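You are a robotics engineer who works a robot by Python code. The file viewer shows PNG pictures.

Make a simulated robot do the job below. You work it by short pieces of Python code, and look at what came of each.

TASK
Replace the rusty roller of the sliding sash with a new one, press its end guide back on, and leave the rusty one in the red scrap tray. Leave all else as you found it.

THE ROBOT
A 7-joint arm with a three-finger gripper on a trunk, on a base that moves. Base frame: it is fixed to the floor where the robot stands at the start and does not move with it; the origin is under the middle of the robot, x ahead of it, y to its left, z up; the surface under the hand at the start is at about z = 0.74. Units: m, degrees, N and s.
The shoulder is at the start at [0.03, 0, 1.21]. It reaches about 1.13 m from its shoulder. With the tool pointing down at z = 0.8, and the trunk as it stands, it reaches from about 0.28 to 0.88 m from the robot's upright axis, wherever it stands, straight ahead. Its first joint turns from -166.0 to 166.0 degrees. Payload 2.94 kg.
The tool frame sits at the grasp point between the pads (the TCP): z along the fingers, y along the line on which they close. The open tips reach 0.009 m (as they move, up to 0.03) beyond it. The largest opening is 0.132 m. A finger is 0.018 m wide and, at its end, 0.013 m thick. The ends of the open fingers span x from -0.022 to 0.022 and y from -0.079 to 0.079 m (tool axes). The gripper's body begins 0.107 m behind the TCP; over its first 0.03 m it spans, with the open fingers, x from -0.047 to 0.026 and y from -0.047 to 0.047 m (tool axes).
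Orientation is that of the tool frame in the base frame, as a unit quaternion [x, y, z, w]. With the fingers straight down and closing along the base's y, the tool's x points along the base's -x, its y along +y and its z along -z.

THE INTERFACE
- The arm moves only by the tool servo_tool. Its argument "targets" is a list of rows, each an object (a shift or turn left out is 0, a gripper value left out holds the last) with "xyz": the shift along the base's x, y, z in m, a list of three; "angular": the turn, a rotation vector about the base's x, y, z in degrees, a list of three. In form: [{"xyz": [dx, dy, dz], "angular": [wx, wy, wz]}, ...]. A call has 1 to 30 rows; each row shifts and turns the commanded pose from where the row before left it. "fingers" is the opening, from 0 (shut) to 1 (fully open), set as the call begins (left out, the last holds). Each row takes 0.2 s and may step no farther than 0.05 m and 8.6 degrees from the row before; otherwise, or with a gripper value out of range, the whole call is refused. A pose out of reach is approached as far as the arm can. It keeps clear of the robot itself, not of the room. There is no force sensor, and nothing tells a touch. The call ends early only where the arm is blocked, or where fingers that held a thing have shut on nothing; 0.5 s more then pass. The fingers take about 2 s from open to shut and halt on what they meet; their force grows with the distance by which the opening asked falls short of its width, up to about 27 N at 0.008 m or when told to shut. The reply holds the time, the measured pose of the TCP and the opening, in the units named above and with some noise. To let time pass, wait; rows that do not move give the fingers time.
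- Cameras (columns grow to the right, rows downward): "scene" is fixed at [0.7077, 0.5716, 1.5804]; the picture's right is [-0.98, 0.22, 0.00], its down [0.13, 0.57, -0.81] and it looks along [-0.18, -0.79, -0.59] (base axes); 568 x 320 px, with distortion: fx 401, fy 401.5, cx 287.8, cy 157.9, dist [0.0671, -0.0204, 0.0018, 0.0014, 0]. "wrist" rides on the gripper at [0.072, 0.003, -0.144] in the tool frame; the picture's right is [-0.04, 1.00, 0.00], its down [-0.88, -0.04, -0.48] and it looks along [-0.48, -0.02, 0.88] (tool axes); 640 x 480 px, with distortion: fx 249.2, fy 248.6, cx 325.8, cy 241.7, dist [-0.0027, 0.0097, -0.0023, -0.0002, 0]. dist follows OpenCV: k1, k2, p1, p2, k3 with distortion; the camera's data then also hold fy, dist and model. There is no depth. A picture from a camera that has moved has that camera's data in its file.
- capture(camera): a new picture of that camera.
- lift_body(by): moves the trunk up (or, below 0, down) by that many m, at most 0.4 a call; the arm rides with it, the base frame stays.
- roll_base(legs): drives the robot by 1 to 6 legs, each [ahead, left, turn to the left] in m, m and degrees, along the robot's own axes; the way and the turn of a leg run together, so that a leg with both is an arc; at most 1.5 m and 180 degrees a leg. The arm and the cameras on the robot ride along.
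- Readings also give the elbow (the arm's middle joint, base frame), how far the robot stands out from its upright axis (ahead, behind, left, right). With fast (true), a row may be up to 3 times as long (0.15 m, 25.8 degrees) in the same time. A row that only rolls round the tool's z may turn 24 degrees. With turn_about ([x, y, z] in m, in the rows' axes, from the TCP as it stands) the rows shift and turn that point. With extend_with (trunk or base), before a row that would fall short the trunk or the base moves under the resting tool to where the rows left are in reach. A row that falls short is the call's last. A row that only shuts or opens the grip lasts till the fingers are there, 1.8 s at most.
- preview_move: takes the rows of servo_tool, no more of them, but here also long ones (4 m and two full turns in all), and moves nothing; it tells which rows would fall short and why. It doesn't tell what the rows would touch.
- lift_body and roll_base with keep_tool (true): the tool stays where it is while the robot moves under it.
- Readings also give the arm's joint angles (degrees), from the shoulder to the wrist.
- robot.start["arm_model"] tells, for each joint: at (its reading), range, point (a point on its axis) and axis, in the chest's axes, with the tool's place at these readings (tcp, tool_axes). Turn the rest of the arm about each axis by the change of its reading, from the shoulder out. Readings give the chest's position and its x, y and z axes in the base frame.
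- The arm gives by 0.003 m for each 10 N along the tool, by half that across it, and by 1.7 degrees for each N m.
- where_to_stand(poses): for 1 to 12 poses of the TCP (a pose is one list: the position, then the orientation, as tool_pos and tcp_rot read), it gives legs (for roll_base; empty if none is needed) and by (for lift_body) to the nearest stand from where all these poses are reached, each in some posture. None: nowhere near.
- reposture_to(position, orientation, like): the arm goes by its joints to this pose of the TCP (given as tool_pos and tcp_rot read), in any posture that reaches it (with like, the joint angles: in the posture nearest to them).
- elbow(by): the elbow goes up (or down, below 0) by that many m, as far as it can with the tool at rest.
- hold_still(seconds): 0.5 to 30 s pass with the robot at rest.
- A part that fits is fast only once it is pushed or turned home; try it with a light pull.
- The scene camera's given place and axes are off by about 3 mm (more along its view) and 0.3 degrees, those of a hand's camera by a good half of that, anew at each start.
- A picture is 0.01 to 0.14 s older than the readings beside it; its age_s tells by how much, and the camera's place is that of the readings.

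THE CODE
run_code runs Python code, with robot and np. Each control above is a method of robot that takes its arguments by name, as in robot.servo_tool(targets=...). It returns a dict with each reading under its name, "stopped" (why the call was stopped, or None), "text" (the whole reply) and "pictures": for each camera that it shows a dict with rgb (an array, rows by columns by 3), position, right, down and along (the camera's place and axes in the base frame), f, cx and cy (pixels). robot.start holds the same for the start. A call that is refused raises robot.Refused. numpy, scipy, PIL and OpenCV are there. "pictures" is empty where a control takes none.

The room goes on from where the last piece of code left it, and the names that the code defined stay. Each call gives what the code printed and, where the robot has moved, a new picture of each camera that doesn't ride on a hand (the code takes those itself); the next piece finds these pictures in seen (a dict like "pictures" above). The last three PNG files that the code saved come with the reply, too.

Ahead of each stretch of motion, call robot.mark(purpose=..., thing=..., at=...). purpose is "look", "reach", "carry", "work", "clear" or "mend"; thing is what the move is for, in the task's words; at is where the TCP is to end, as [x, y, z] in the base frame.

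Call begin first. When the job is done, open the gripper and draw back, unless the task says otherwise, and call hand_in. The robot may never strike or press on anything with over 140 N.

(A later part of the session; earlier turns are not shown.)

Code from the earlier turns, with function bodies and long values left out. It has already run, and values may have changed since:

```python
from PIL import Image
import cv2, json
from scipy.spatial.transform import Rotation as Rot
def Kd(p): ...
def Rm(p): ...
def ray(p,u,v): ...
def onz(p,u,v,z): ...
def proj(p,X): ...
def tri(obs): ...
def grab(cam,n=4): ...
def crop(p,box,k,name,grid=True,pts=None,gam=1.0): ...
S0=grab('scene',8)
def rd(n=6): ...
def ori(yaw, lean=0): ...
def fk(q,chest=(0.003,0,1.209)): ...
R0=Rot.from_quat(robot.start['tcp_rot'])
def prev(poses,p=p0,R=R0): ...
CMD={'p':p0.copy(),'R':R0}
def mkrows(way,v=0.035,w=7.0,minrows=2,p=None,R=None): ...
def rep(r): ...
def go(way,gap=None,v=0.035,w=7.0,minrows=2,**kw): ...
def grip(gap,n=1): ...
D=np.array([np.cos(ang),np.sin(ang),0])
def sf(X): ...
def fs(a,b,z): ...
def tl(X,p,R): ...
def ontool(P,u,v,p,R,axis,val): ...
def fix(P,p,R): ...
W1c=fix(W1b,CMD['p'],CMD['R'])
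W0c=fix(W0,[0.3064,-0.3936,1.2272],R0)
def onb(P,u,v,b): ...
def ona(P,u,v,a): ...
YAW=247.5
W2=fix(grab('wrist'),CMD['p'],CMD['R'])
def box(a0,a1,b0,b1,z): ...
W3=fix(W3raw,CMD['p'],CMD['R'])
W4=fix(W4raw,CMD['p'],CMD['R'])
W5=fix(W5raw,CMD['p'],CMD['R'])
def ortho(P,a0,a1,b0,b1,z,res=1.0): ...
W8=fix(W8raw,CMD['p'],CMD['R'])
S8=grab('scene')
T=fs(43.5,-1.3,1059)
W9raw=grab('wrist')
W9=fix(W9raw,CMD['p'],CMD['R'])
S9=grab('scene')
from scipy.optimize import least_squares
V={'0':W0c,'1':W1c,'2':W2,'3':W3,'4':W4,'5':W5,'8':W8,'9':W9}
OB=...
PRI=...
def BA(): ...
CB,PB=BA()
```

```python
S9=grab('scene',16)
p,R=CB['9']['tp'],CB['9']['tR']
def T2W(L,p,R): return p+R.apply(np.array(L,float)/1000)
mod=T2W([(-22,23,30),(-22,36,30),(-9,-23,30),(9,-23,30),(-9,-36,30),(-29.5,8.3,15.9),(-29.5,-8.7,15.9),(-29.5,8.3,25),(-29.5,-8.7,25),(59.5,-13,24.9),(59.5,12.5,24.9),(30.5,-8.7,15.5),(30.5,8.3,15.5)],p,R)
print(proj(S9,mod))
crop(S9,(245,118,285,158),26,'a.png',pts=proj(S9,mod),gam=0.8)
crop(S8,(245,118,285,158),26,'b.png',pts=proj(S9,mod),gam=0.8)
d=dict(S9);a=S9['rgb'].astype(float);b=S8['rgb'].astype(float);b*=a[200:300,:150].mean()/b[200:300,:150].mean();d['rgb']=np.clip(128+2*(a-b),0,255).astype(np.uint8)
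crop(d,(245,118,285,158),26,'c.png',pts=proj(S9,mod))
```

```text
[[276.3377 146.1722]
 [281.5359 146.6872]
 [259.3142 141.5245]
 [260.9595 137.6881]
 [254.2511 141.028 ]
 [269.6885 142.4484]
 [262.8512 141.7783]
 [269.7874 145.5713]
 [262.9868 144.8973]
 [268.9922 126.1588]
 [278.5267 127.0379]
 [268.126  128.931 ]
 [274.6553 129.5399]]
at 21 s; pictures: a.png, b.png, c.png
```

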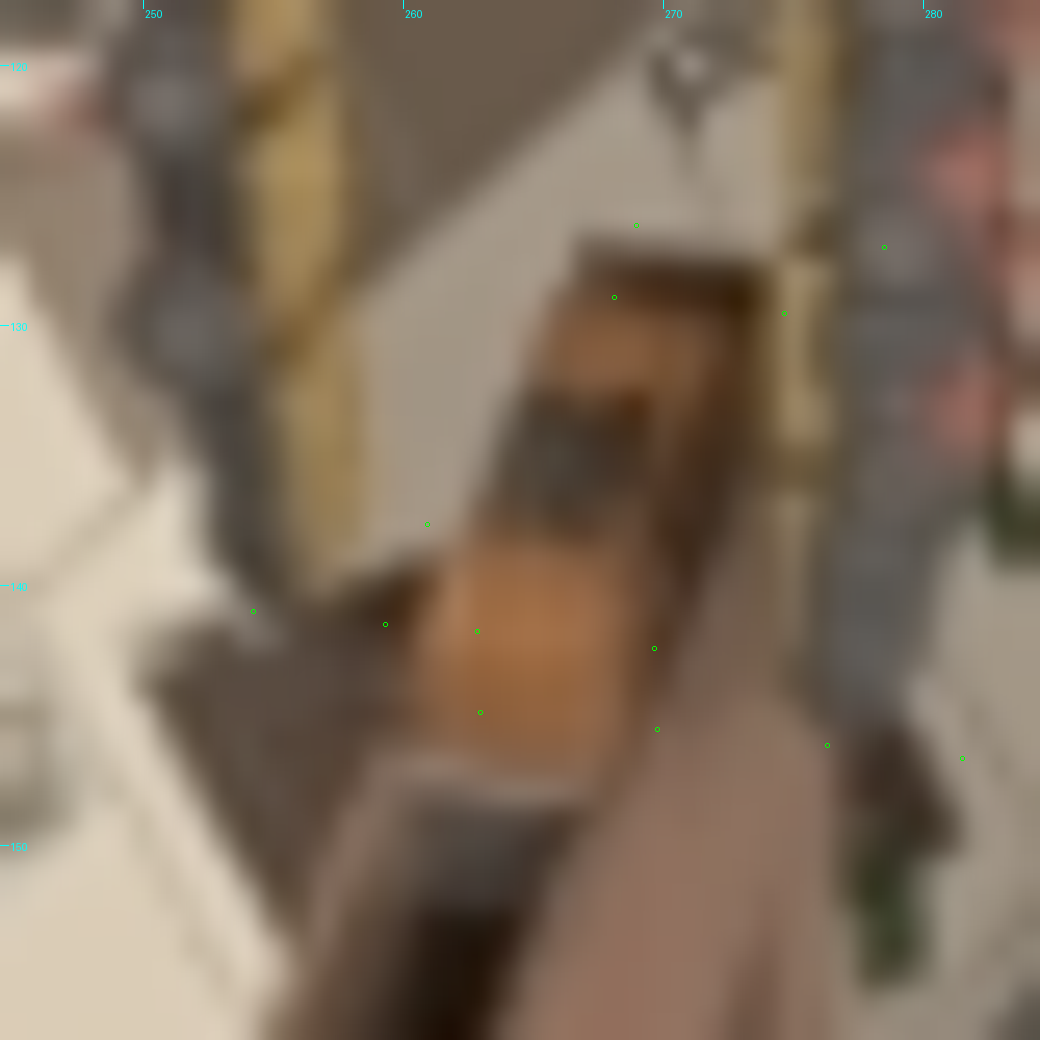

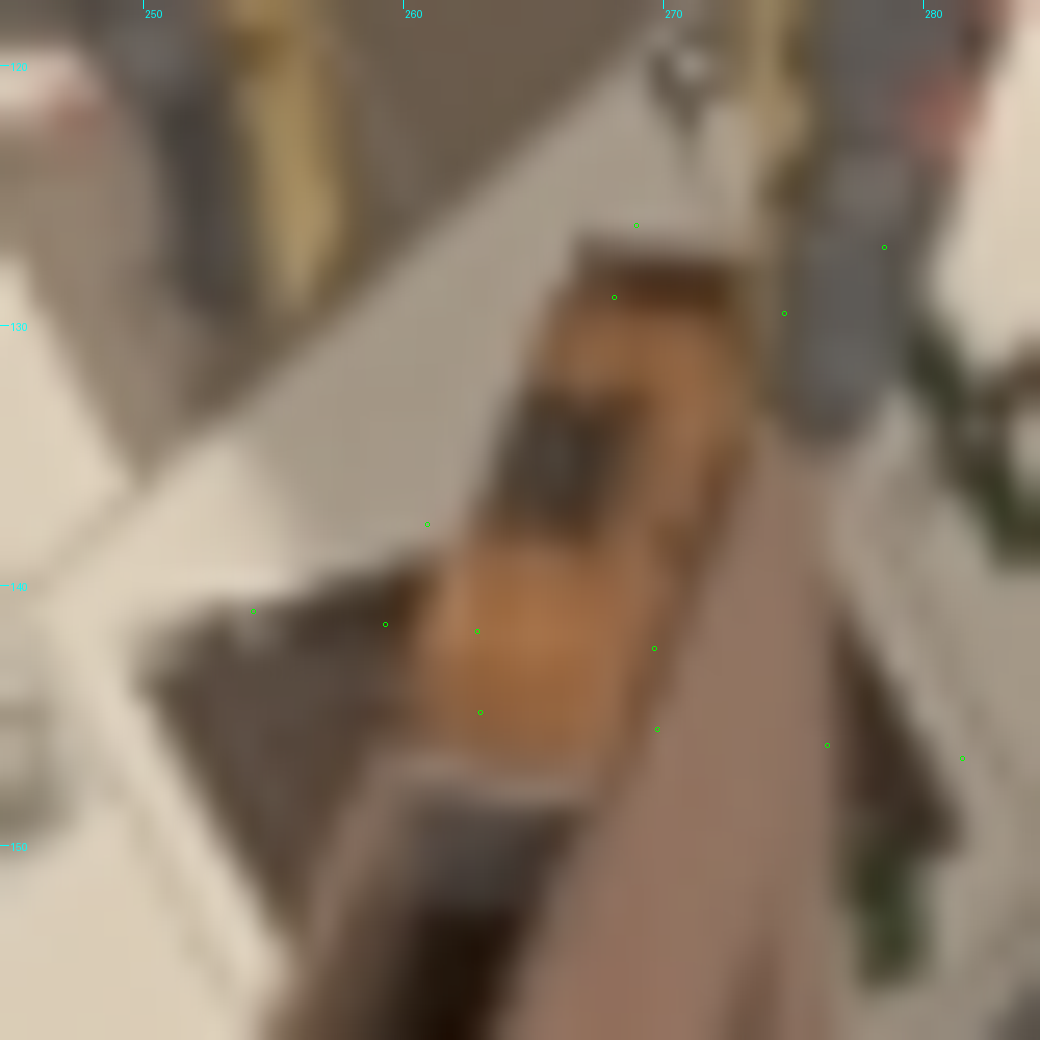

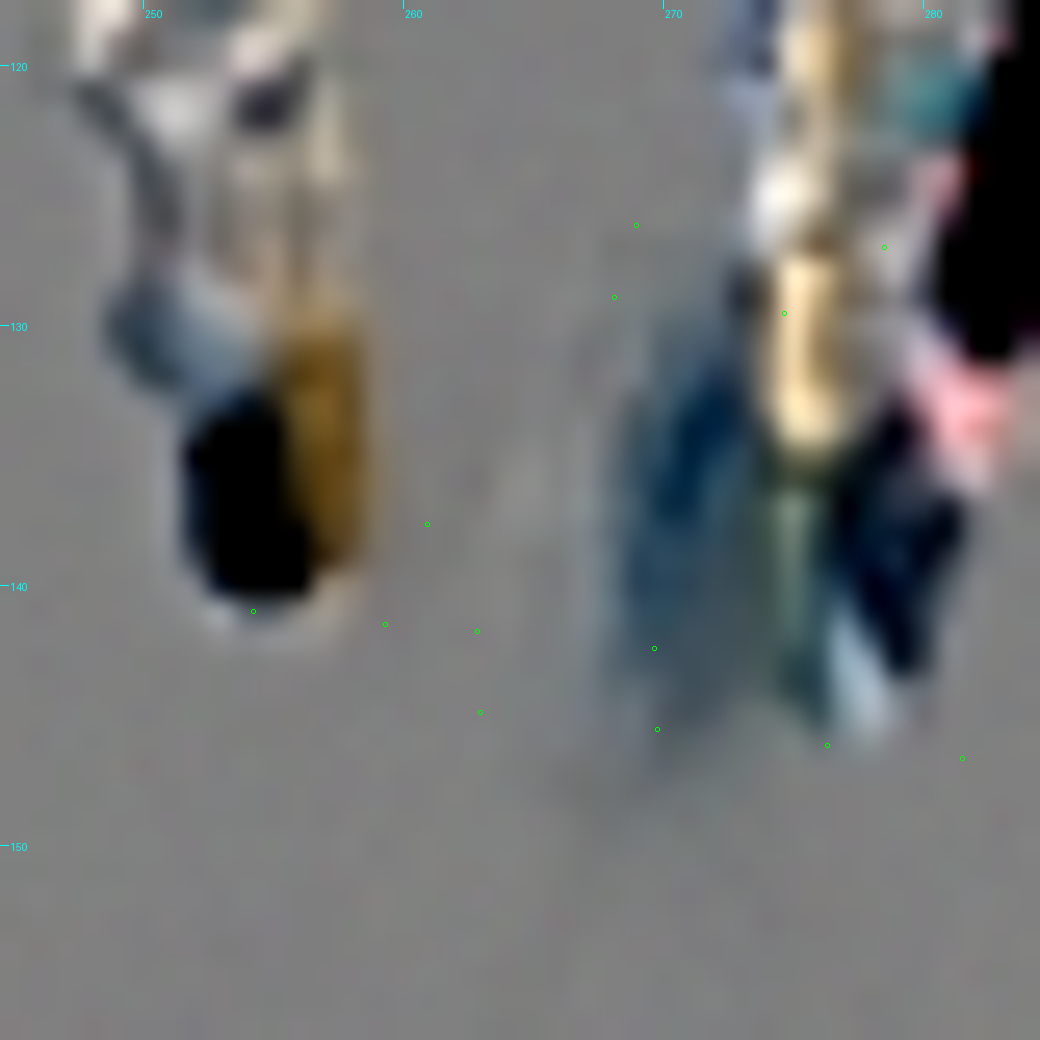

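```python
T=CMD['p']+[0,0,0.003]
robot.mark(purpose='reach',thing='rusty roller',at=list(map(float,T)))
r=robot.servo_tool(targets=[{'xyz':[0,0,0.003]}],fingers=0.034/0.132);CMD['p']=T;rep(r)
r=grip(0.0)
W10raw=grab('wrist');W10=fix(W10raw,CMD['p'],CMD['R']);S10=grab('scene');r10=r
print(W10['position'],W10raw['position'])
crop(W10,(280,120,380,270),8,'b.png',gam=0.75); crop(S10,(235,95,305,175),12,'c.png',gam=0.8)
```

```text
t 22.9 pos [0.5698, -0.2589, 1.0614] err mm [ 0.6  2.3 -0.6] rot err [ 0.25  0.03 -0.34] gap 0.0344 stopped None
t 24.1 pos [0.5698, -0.2596, 1.0603] err mm [ 0.6  1.6 -1.7] rot err [ 0.29  0.19 -0.18] gap 0.0168 stopped None
[ 0.54   -0.3275  1.206 ] [ 0.5382 -0.3257  1.2032]
at 24 s; pictures: scene, b.png, c.png
```

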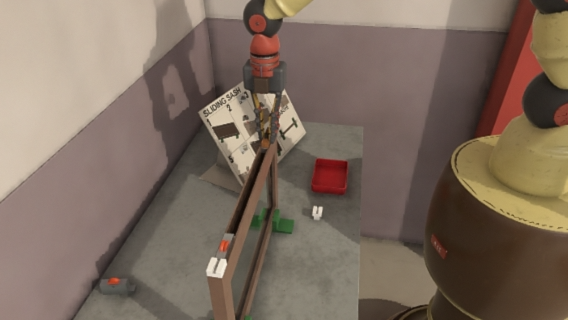

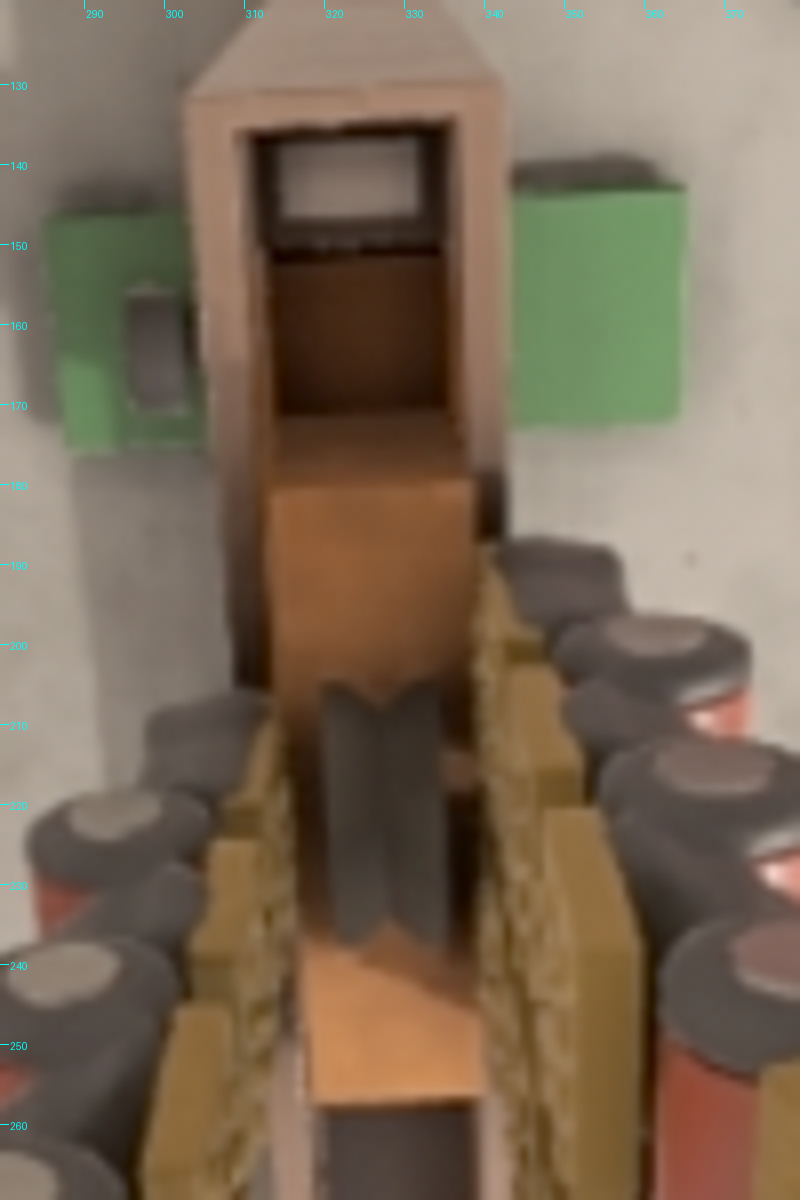

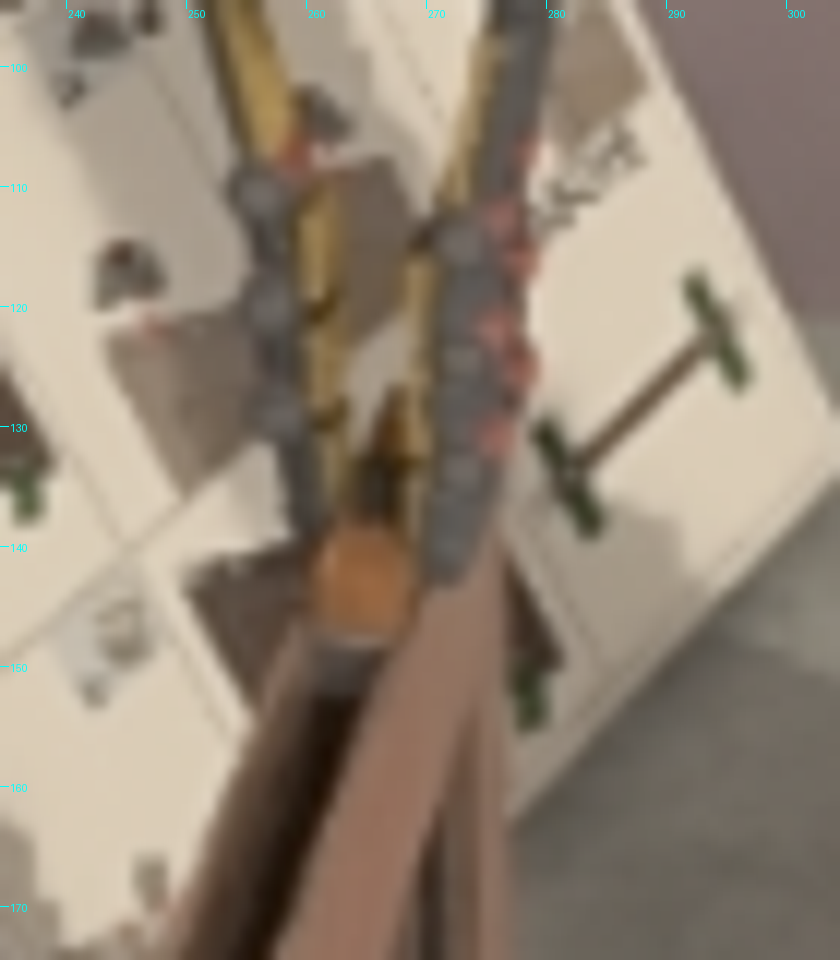

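```python
RP=(CMD['p'].copy(),CMD['R'])
T=CMD['p']+[0,0,0.04]
robot.mark(purpose='work',thing='rusty roller',at=list(map(float,T)))
r=robot.servo_tool(targets=[{'xyz':[0,0,d/1000]} for d in (1.5,2.5,3,3,4,5,6,6,6,3)]);CMD['p']=T;rep(r)
W11raw=grab('wrist');W11=fix(W11raw,CMD['p'],CMD['R']);S11=grab('scene',8)
print(W11['position'],W11raw['position'])
crop(W11,(280,110,380,270),7,'b.png',gam=0.75); crop(S11,(235,85,305,165),12,'c.png',gam=0.8)
for uv in [(340,189),(356.5,146),(297,122),(282.5,169)]: print(sf(onz(W0c,*uv,0.768)))
```

```text
t 26.4 pos [0.5693, -0.259, 1.1015] err mm [ 0.1  2.2 -0.5] rot err [ 0.29  0.19 -0.34] gap 0.0168 stopped None
[ 0.54   -0.3275  1.246 ] [ 0.5388 -0.3262  1.2449]
[-109.8 -107.3  768. ]
[-110.9 -213.   768. ]
[-252.3 -214.3  768. ]
[-255.9 -106.2  768. ]
at 26 s; pictures: scene, b.png, c.png
```

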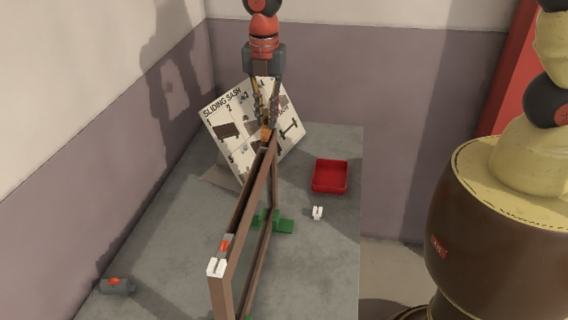

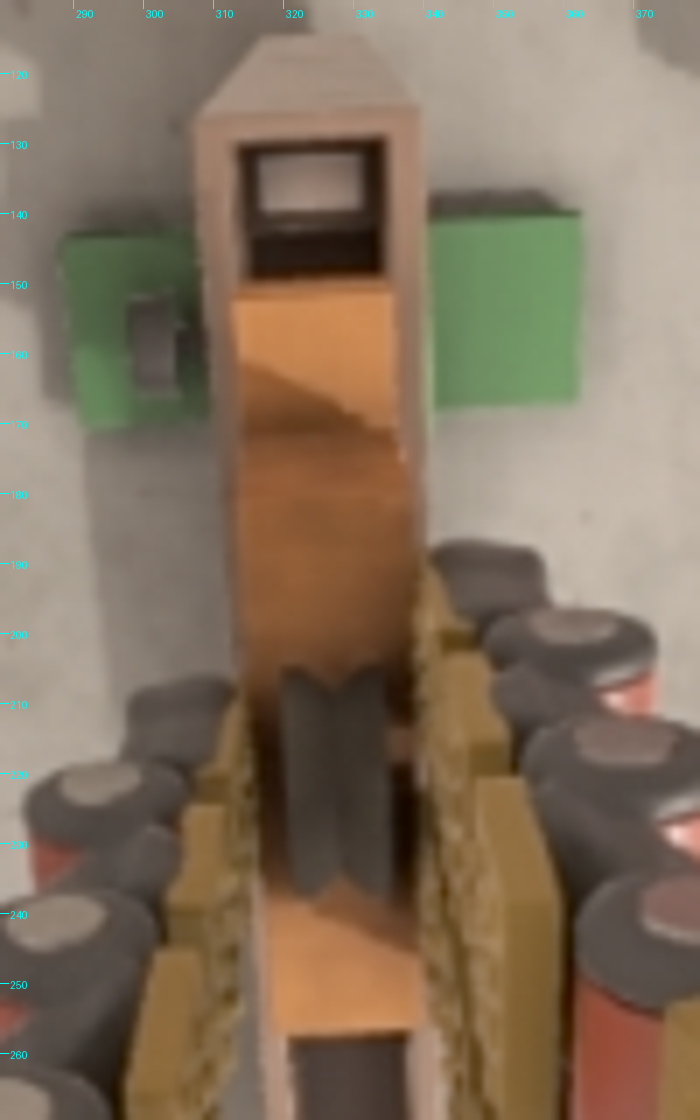

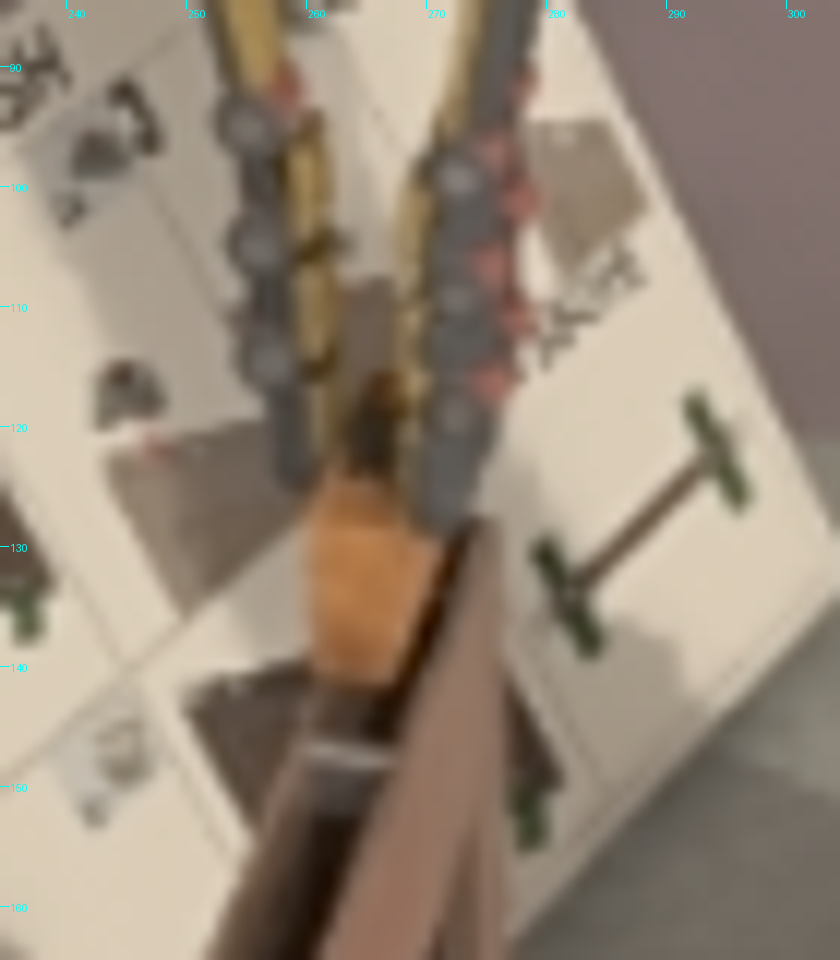

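```python
T=fs(-173,-160,802)
robot.mark(purpose='carry',thing='rusty roller',at=list(map(float,T)))
r=go([(fs(25,-30,1117),None),(fs(-60,-110,1085),None),(fs(-160,-157,940),None),(fs(-173,-160,850),None),(T,None)],v=0.035)
W12=fix(grab('wrist'),CMD['p'],CMD['R']);S12=grab('scene',8)
crop(W12,(200,60,460,340),4,'b.png',gam=0.75); crop(S12,(295,135,365,205),12,'c.png',gam=0.8);crop(S12,(245,115,290,165),18,'a.png',gam=0.7)
print(r['text'])
```

```text
t 30.3 pos [0.3404, -0.4001, 0.8023] err mm [-0.1  1.6  0.3] rot err [ 0.06 -0.1  -0.25] gap 0.0168 stopped None
time: 30.3
tool_pos: [0.3404, -0.4001, 0.8023]
tcp_rot: [-0.554, 0.833, 0.0, 0.001]
finger_gap: 0.0168
joint angles: [52.3, 27.4, 41.4, 92.0, 0.3, 18.8, -119.8]
elbow: [0.231, -0.2574, 1.4483]
joints allow a turn about the tool's z of: [290.0, -50.0]
trunk travel left (down, up): [-0.273, 0.267]
robot x, y, heading: [0.0021, -0.0031, -0.0]
stands out: [0.403, 0.27, 0.27, 0.49]
chest position: [0.0031, -0.0025, 1.2083]
chest axes: [[1.0, 0.0, -0.0032], [0.0, 1.0, 0.0027], [0.0032, -0.0027, 1.0]]
at 30 s; pictures: scene, b.png, c.png, a.png
```

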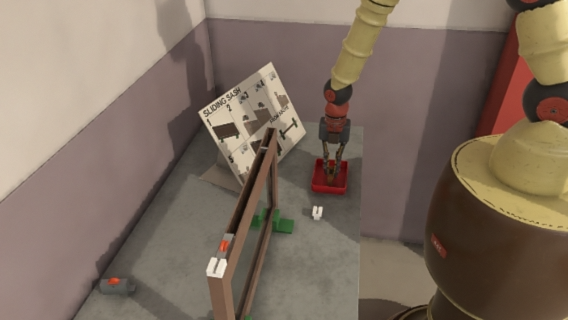

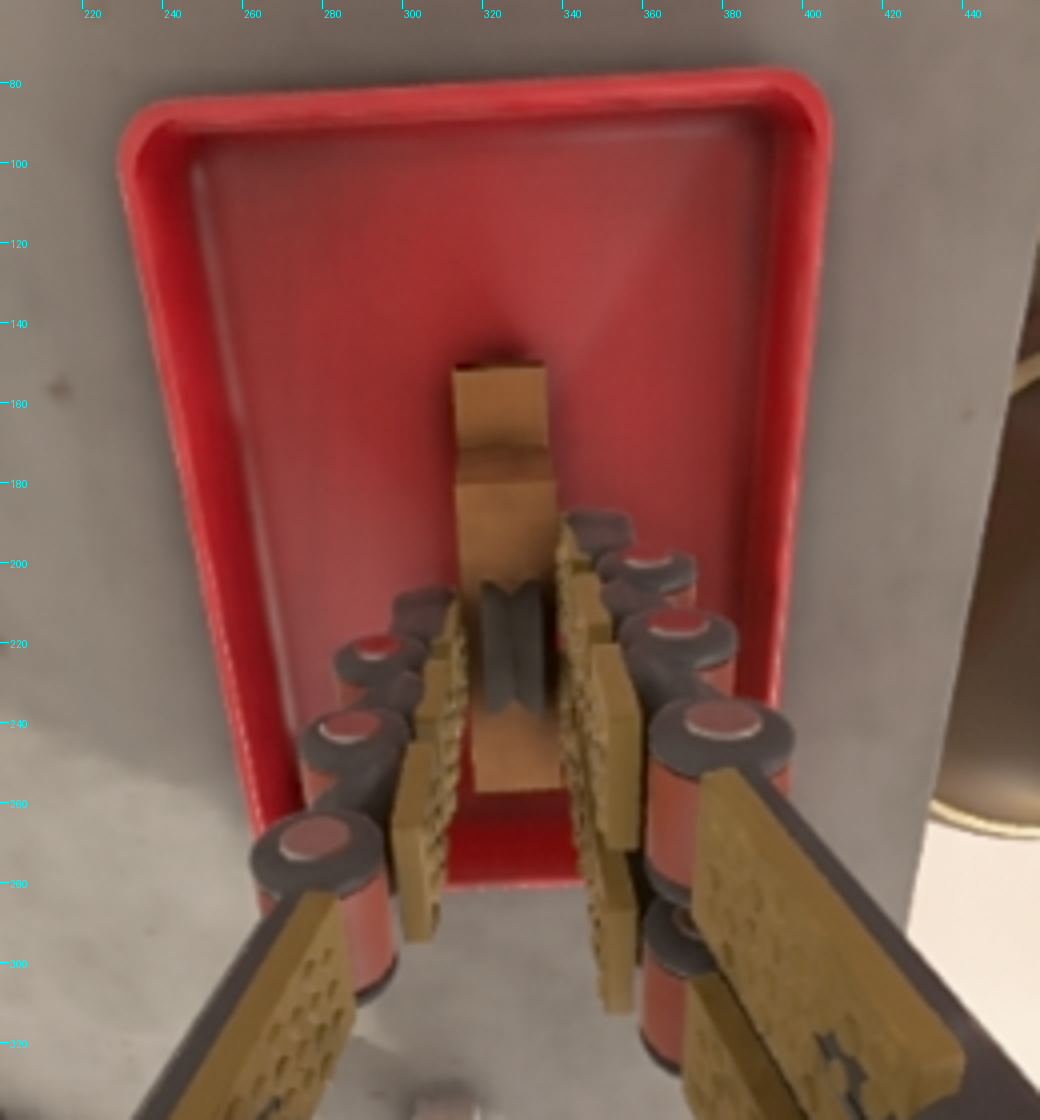

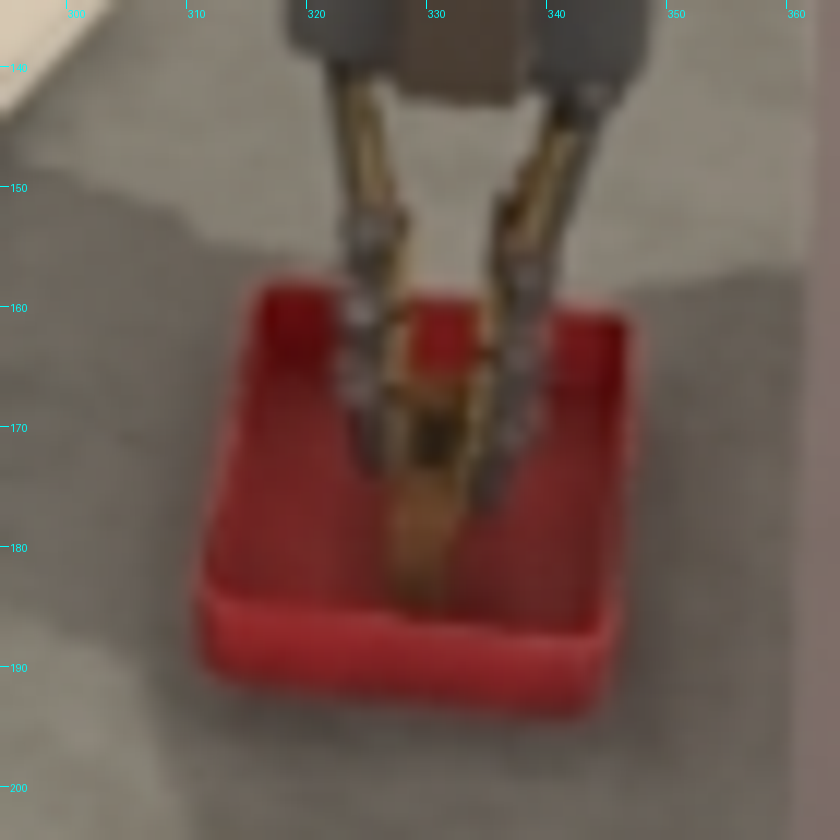

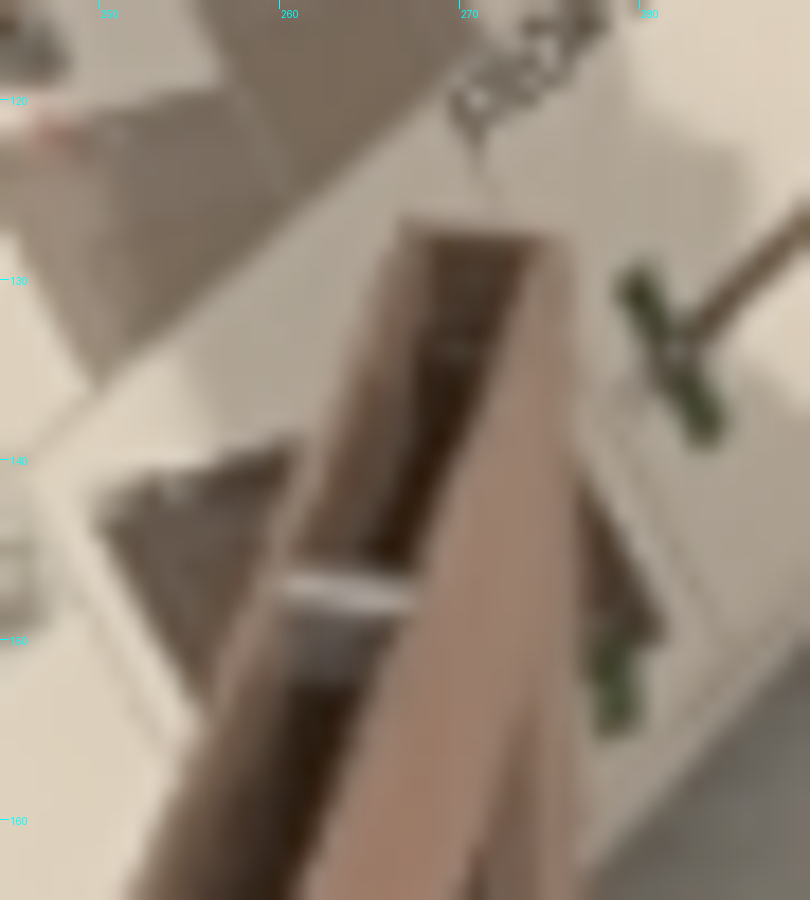

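```python
robot.mark(purpose='clear',thing='rusty roller',at=list(map(float,CMD['p']-[0,0,0.0015])))
r=go([(CMD['p']-[0,0,0.0015],None)],gap=0.045,minrows=3)
W13=fix(grab('wrist'),CMD['p'],CMD['R']);S13=grab('scene',8)
crop(W13,(260,120,400,290),4,'b.png',gam=0.75)
# correct the scene camera by a small turn
def turnS(P,du=-1.9,dv=-0.3):
    P=dict(P); P['cx']=P['cx']+du;P['cy']=P['cy']+dv; return P
Sc=turnS(S0)
for n,uv in dict(tf1=(100.7,278.4),tf2=(99,284.7),tn1=(127.3,278),tn2=(125.5,284.2)).items(): X=onz(Sc,*uv,0.778);print(n,X,sf(X))
for n,uv in dict(bf=(102.5,294.4),bn=(134.5,294)).items(): X=onz(Sc,*uv,0.74);print(n,X,sf(X))
print('W5',sf(onz(CB['5'],36,434,0.778)),sf(onz(CB['5'],44.5,439,0.778)),sf(onz(CB['5'],70,403.5,0.74)),sf(onz(CB['5'],77,408.5,0.74)),sf(onz(CB['5'],26,412,0.74)))
print('W1',sf(onz(CB['1'],196,289.3,0.778)),sf(onz(CB['1'],217,285,0.778)))
for uv in [(72,319),(100,277),(150,203)]: print('wall',sf(onz(Sc,*uv,0.74)))
for uv in [(192,282),(210,330),(125,95)]: print('wallW',sf(onz(CB['1'],*uv,0.74)))
for uv in [(508,5),(441,295)]: print('front',sf(onz(CB['5'],*uv,0.74)))
print('robot',sf([0.002,-0.003,0]))
crop(S13,(0,0,568,320),3,'a.png',gam=0.8);crop(W13,(0,0,640,480),2,'c.png',gam=0.8)
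```

```text
t 31.9 pos [0.3411, -0.399, 0.7995] err mm [ 0.6  2.7 -1. ] rot err [ 0.13 -0.19 -0.34] gap 0.0451 stopped None
tf1 [ 1.003  -0.1306  0.778 ] [328.3 350.9 778. ]
tf2 [ 1.0041 -0.1128  0.778 ] [345.3 345.2 778. ]
tn1 [ 0.9421 -0.117   0.778 ] [317.9 289.4 778. ]
tn2 [ 0.9444 -0.0997  0.778 ] [334.8 285.  778. ]
bf [ 1.0058 -0.1141  0.74  ] [344.7 347.3 740. ]
bn [ 0.9318 -0.0973  0.74  ] [332.3 272.4 740. ]
W5 [312.6 285.9 778. ] [327.2 282.9 778. ] [312.2 276.1 740. ] [326.4 273.  740. ] [327.  349.7 740. ]
W1 [326.6 347.8 778. ] [315.1 290.2 778. ]
wall [413.8 380.3 740. ]
wall [299.2 380.4 740. ]
wall [ 23.4 378.2 740. ]
wallW [330.9 377.5 740. ]
wallW [516.  377.5 740. ]
wallW [-106.8  370.1  740. ]
front [-123.3 -261.4  740. ]
front [ 126.1 -260.3  740. ]
robot [  68.3 -624.1    0. ]
at 32 s; pictures: scene, b.png, a.png, c.png
```

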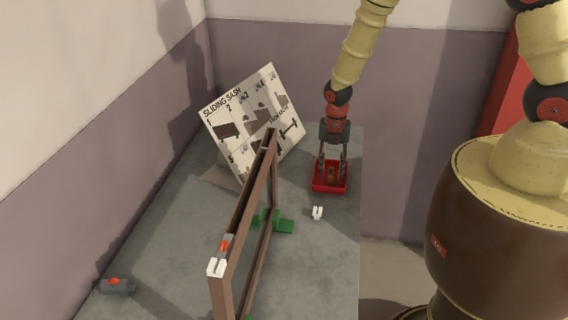

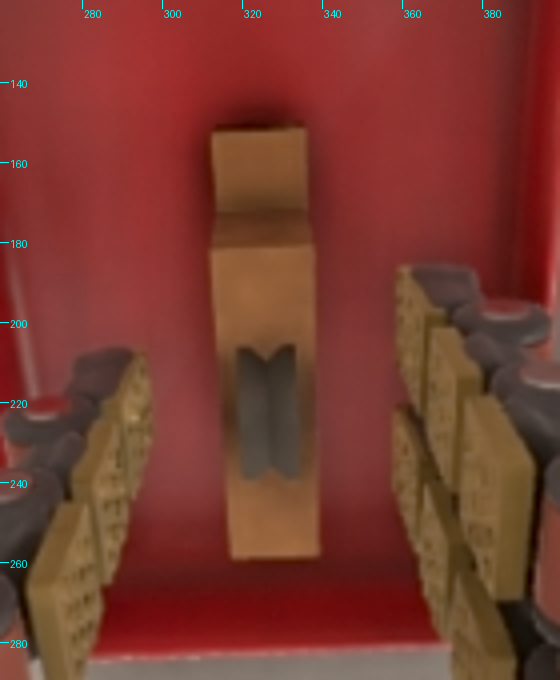

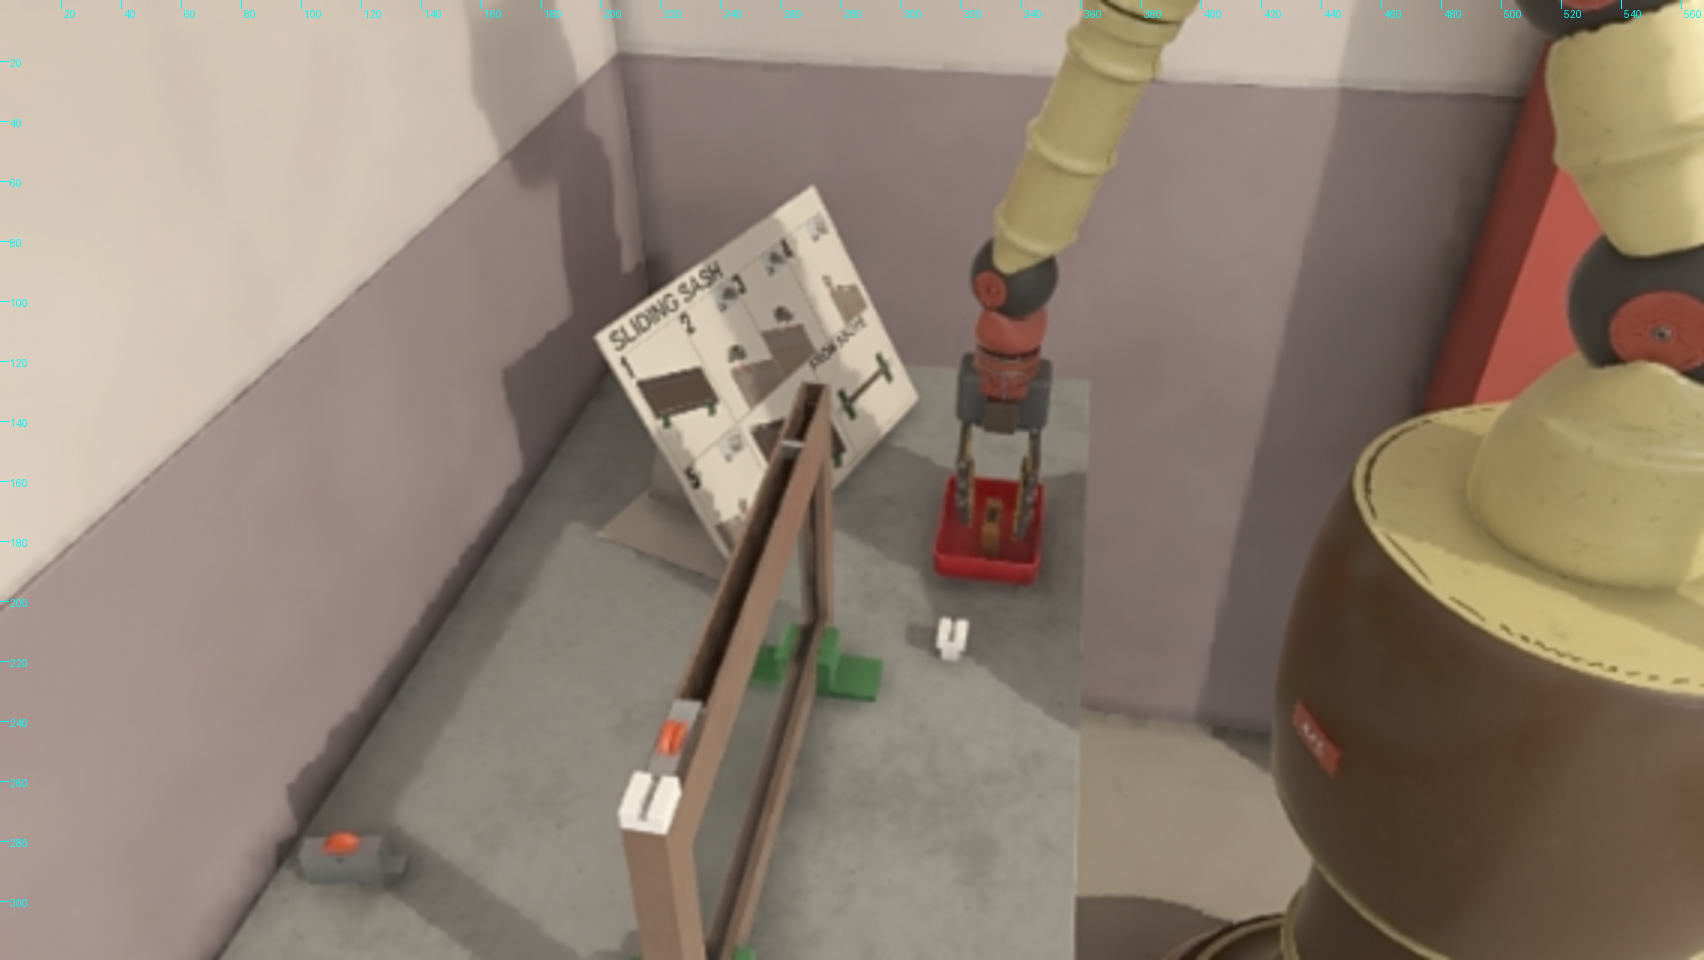

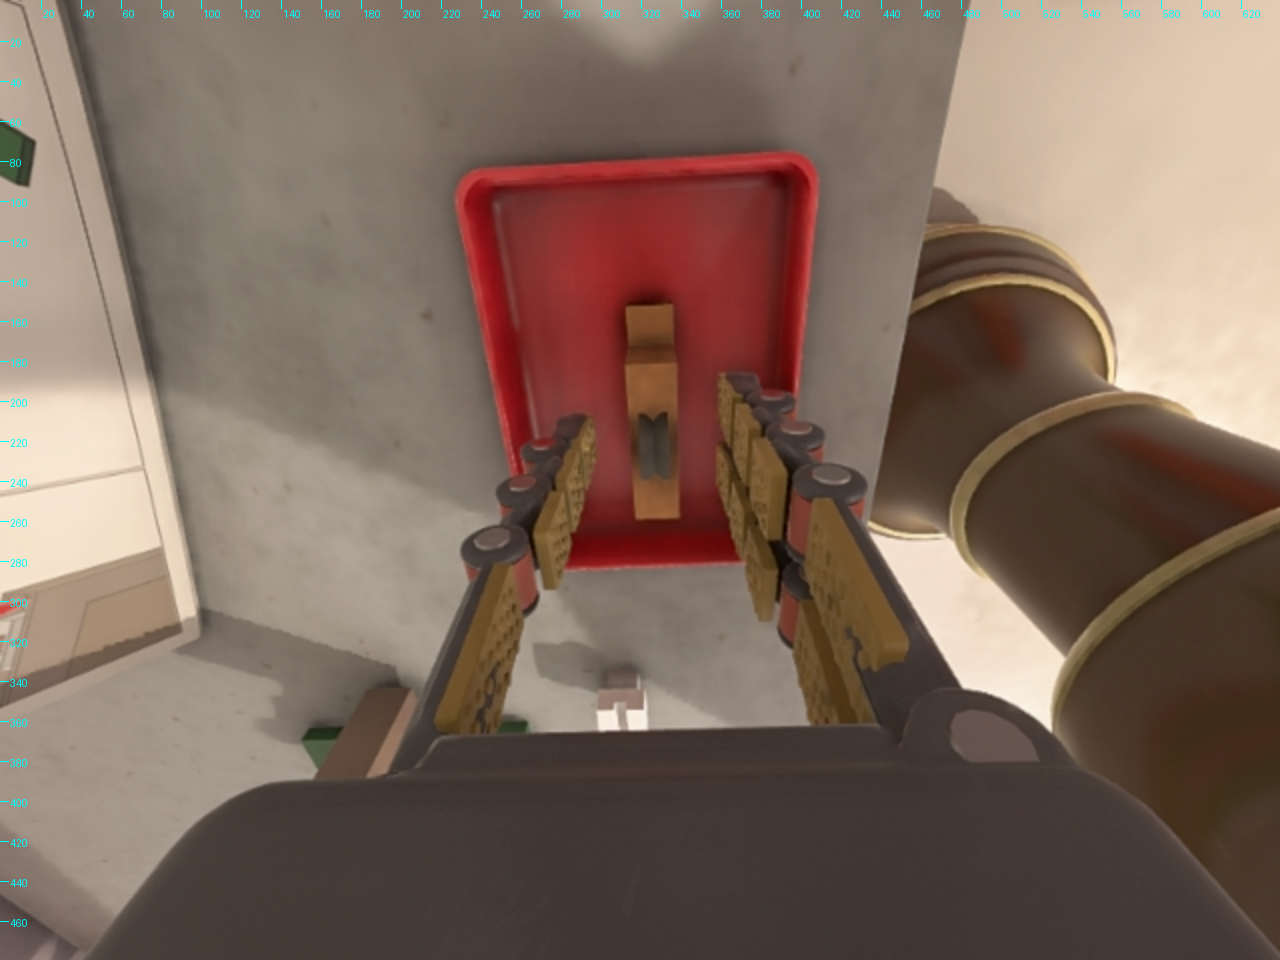

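```python
print([onz(CB['1'],*uv,0.03) for uv in [(557,343),(605,282),(639,345)]])
print(tri([(CB['1'],557,343),(CB['5'],581,384)]))
def floor(P,z=0):
    X,Y=np.meshgrid(np.arange(0.9,-0.5,-0.003),np.arange(1.3,-0.6,-0.003),indexing='ij')
    Q=np.stack([X,Y,0*X+z],-1).reshape(-1,3); uv=proj(P,Q); uv[(Q-P['position'])@P['along']<0.3]=-10
    uv=uv.reshape(X.shape+(2,)).astype(np.float32); im=cv2.remap(P['rgb'],uv[...,0],uv[...,1],cv2.INTER_LINEAR)
    for c in [(0,0),(0.148,0.177)]: cv2.circle(im,(int((1.3-c[1])/.003),int((0.9-c[0])/.003)),90,(0,255,0),1)
    return im
Image.fromarray(np.hstack([floor(CB['0']),floor(CB['1'])])).save('a.png')
print(fs(290,-557,0)-[0.002,-0.003,0])
```

```text
[array([-0.3818,  1.7317,  0.03  ]), array([-0.6573,  1.2428,  0.03  ]), array([-0.8992,  1.9807,  0.03  ])]
(array([-0.4119,  1.8048, -0.014 ]), [array([-0.3,  0. ]), array([ 0.3, -0. ])])
[0.1459 0.18   0.    ]
at 32 s; pictures: a.png
```

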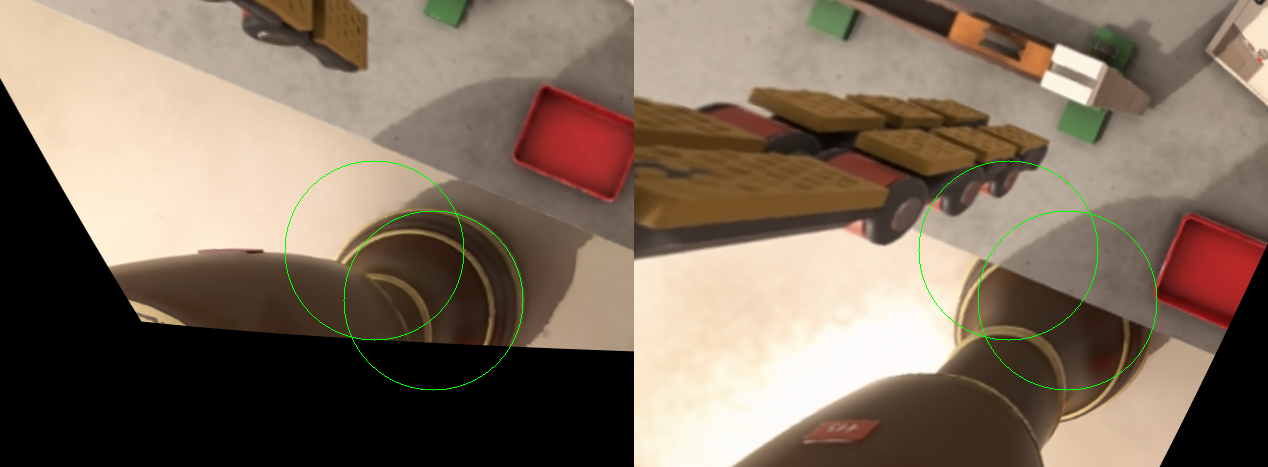

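```python
robot.mark(purpose='reach',thing='new roller',at=list(map(float,fs(328,312,800))))
r=go([(fs(-173,-160,870),None),(fs(-130,-130,1040),ori(225)),(fs(-50,-50,1135),ori(200)),(fs(0,20,1140),ori(185))],v=0.04)
r=robot.roll_base(legs=[[0.146,0.180,0]]); print(r['text'])
W14=grab('wrist');S14=grab('scene')
crop(W14,(0,0,640,480),2,'c.png',gam=0.8)
```

```text
t 35.6 pos [0.5726, -0.3098, 1.1403] err mm [ 0.1 -0.2  0.3] rot err [-0.12  0.11 -0.3 ] gap 0.0451 stopped None
time: 37.9
tool_pos: [0.7168, -0.1316, 1.1391]
tcp_rot: [-0.042, 0.999, -0.001, 0.0]
finger_gap: 0.0451
joint angles: [29.8, 17.3, 20.4, 81.2, -0.1, 60.7, -34.5]
elbow: [0.3817, 0.0623, 1.5744]
trunk travel left (down, up): [-0.273, 0.267]
robot x, y, heading: [0.1378, 0.1749, 0.1]
stands out: [0.635, 0.302, 0.272, 0.368]
chest position: [0.1497, 0.1775, 1.2084]
chest axes: [[1.0, 0.0006, -0.005], [-0.0006, 1.0, 0.0011], [0.005, -0.0011, 1.0]]
at 38 s; pictures: scene, c.png
```

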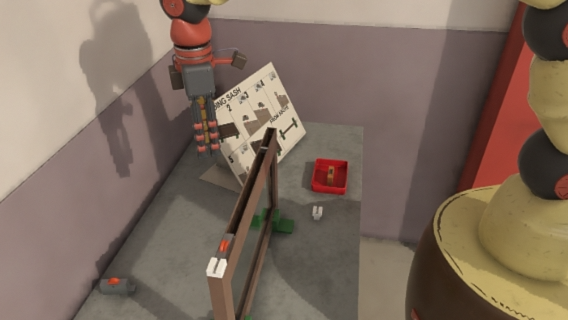

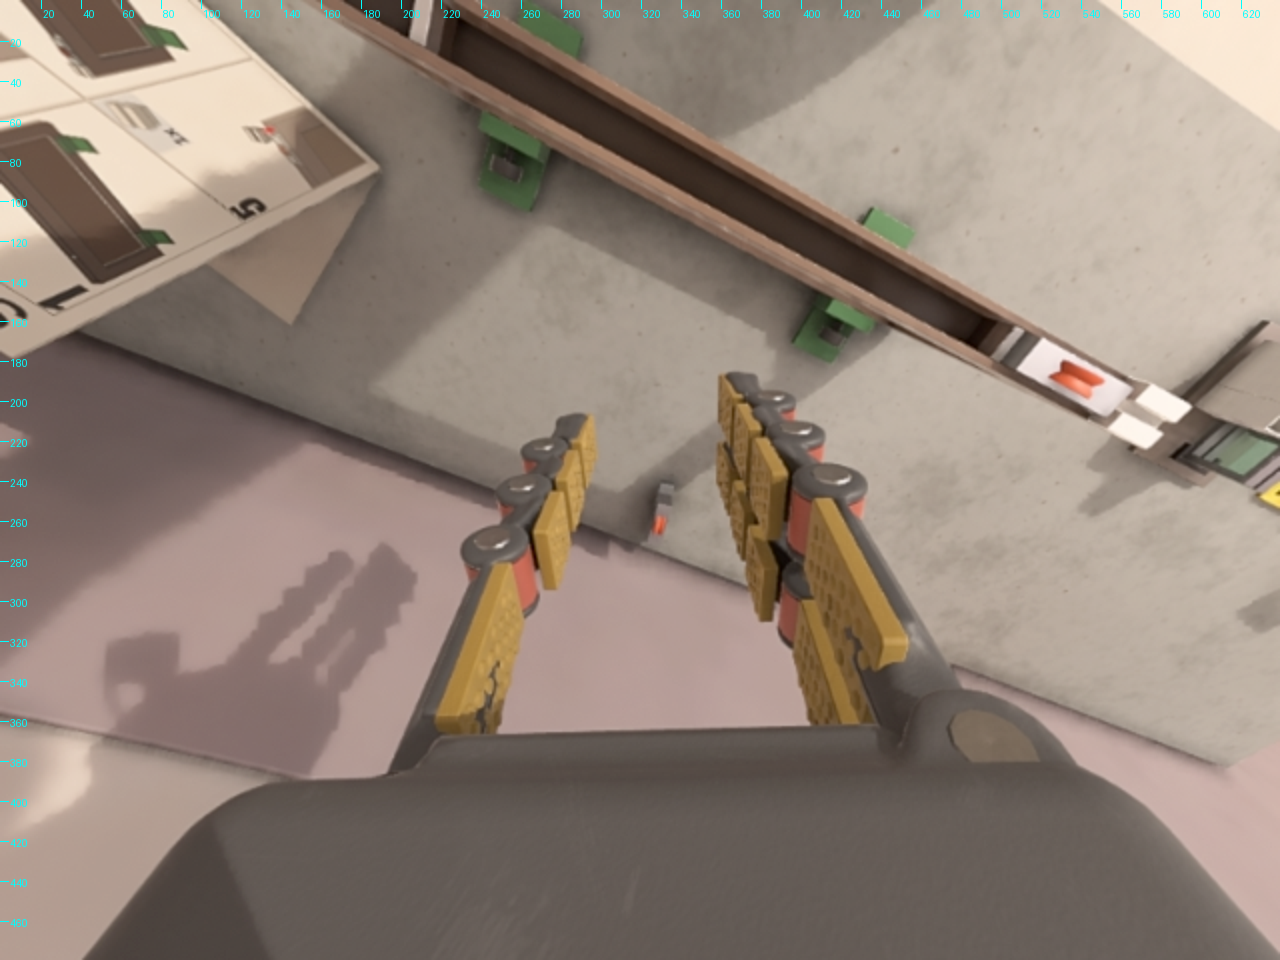

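```python
CMD['p']=np.array(r['tool_pos']); CMD['R']=Rot.from_euler('z',0.0,degrees=True)*CMD['R']
print(W14['position'],fix(W14,CMD['p'],CMD['R'])['position'])
W14c=fix(W14,CMD['p'],Rot.from_quat(r['tcp_rot']))
for b in (370,380,390,400):
    print(b,onb(Sc,0,201,b),onb(Sc,200,22,b),onb(W14c,0,356.5,b),onb(W14c,140,386,b))
print(sf(onz(W14c,329.5,261.5,0.781)),sf(onz(W14c,333,240.5,0.74)), sf(onz(W14c,310,267,0.74)))
for lean in (0,3,5):
    T=fs(328,313,799)
    rows,_,_=mkrows([(fs(290,220,1080),ori(172,lean)),(fs(324,295,930),ori(167.5,lean)),(fs(328,313,850),None),(T,None)],v=0.04)
    print(lean,len(rows),robot.preview_move(targets=rows)['text'])
crop(S14,(150,0,270,170),6,'a.png',gam=0.8,pts=proj(Sc,T2W([(-47,0,-107),(-47,0,-160),(0,0,-268),(-47,0,-268),(26,47,-107),(72,0,-144)],CMD['p'],CMD['R'])))
crop(W14,(480,140,610,240),8,'b.png');crop(W14,(305,225,355,280),16,'c.png',gam=0.8)
```

```text
[ 0.6455 -0.135   1.2818] [ 0.6445 -0.1362  1.2831]
370 [ 437.3  370.  1118.8] [-550.7  370.  1115.9] [ -21.7  370.  1108.7] [ 110.7  370.  1108.7]
380 [ 429.6  380.  1110.5] [-576.1  380.  1107.5] [ -27.7  380.  1103.7] [ 108.5  380.  1103.7]
390 [ 421.9  390.  1102.2] [-601.5  390.  1099.2] [ -33.7  390.  1098.7] [ 106.3  390.  1098.7]
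400 [ 414.2  400.  1094. ] [-626.9  400.  1090.9] [ -39.7  400.  1093.7] [ 104.1  400.  1093.7]
[330.6 313.5 781. ] [324.  277.8 740. ] [302.9 374.3 740. ]
0 15 every row is in reach
3 15 every row is in reach
5 15 every row is in reach
at 38 s; pictures: scene, a.png, b.png, c.png
```

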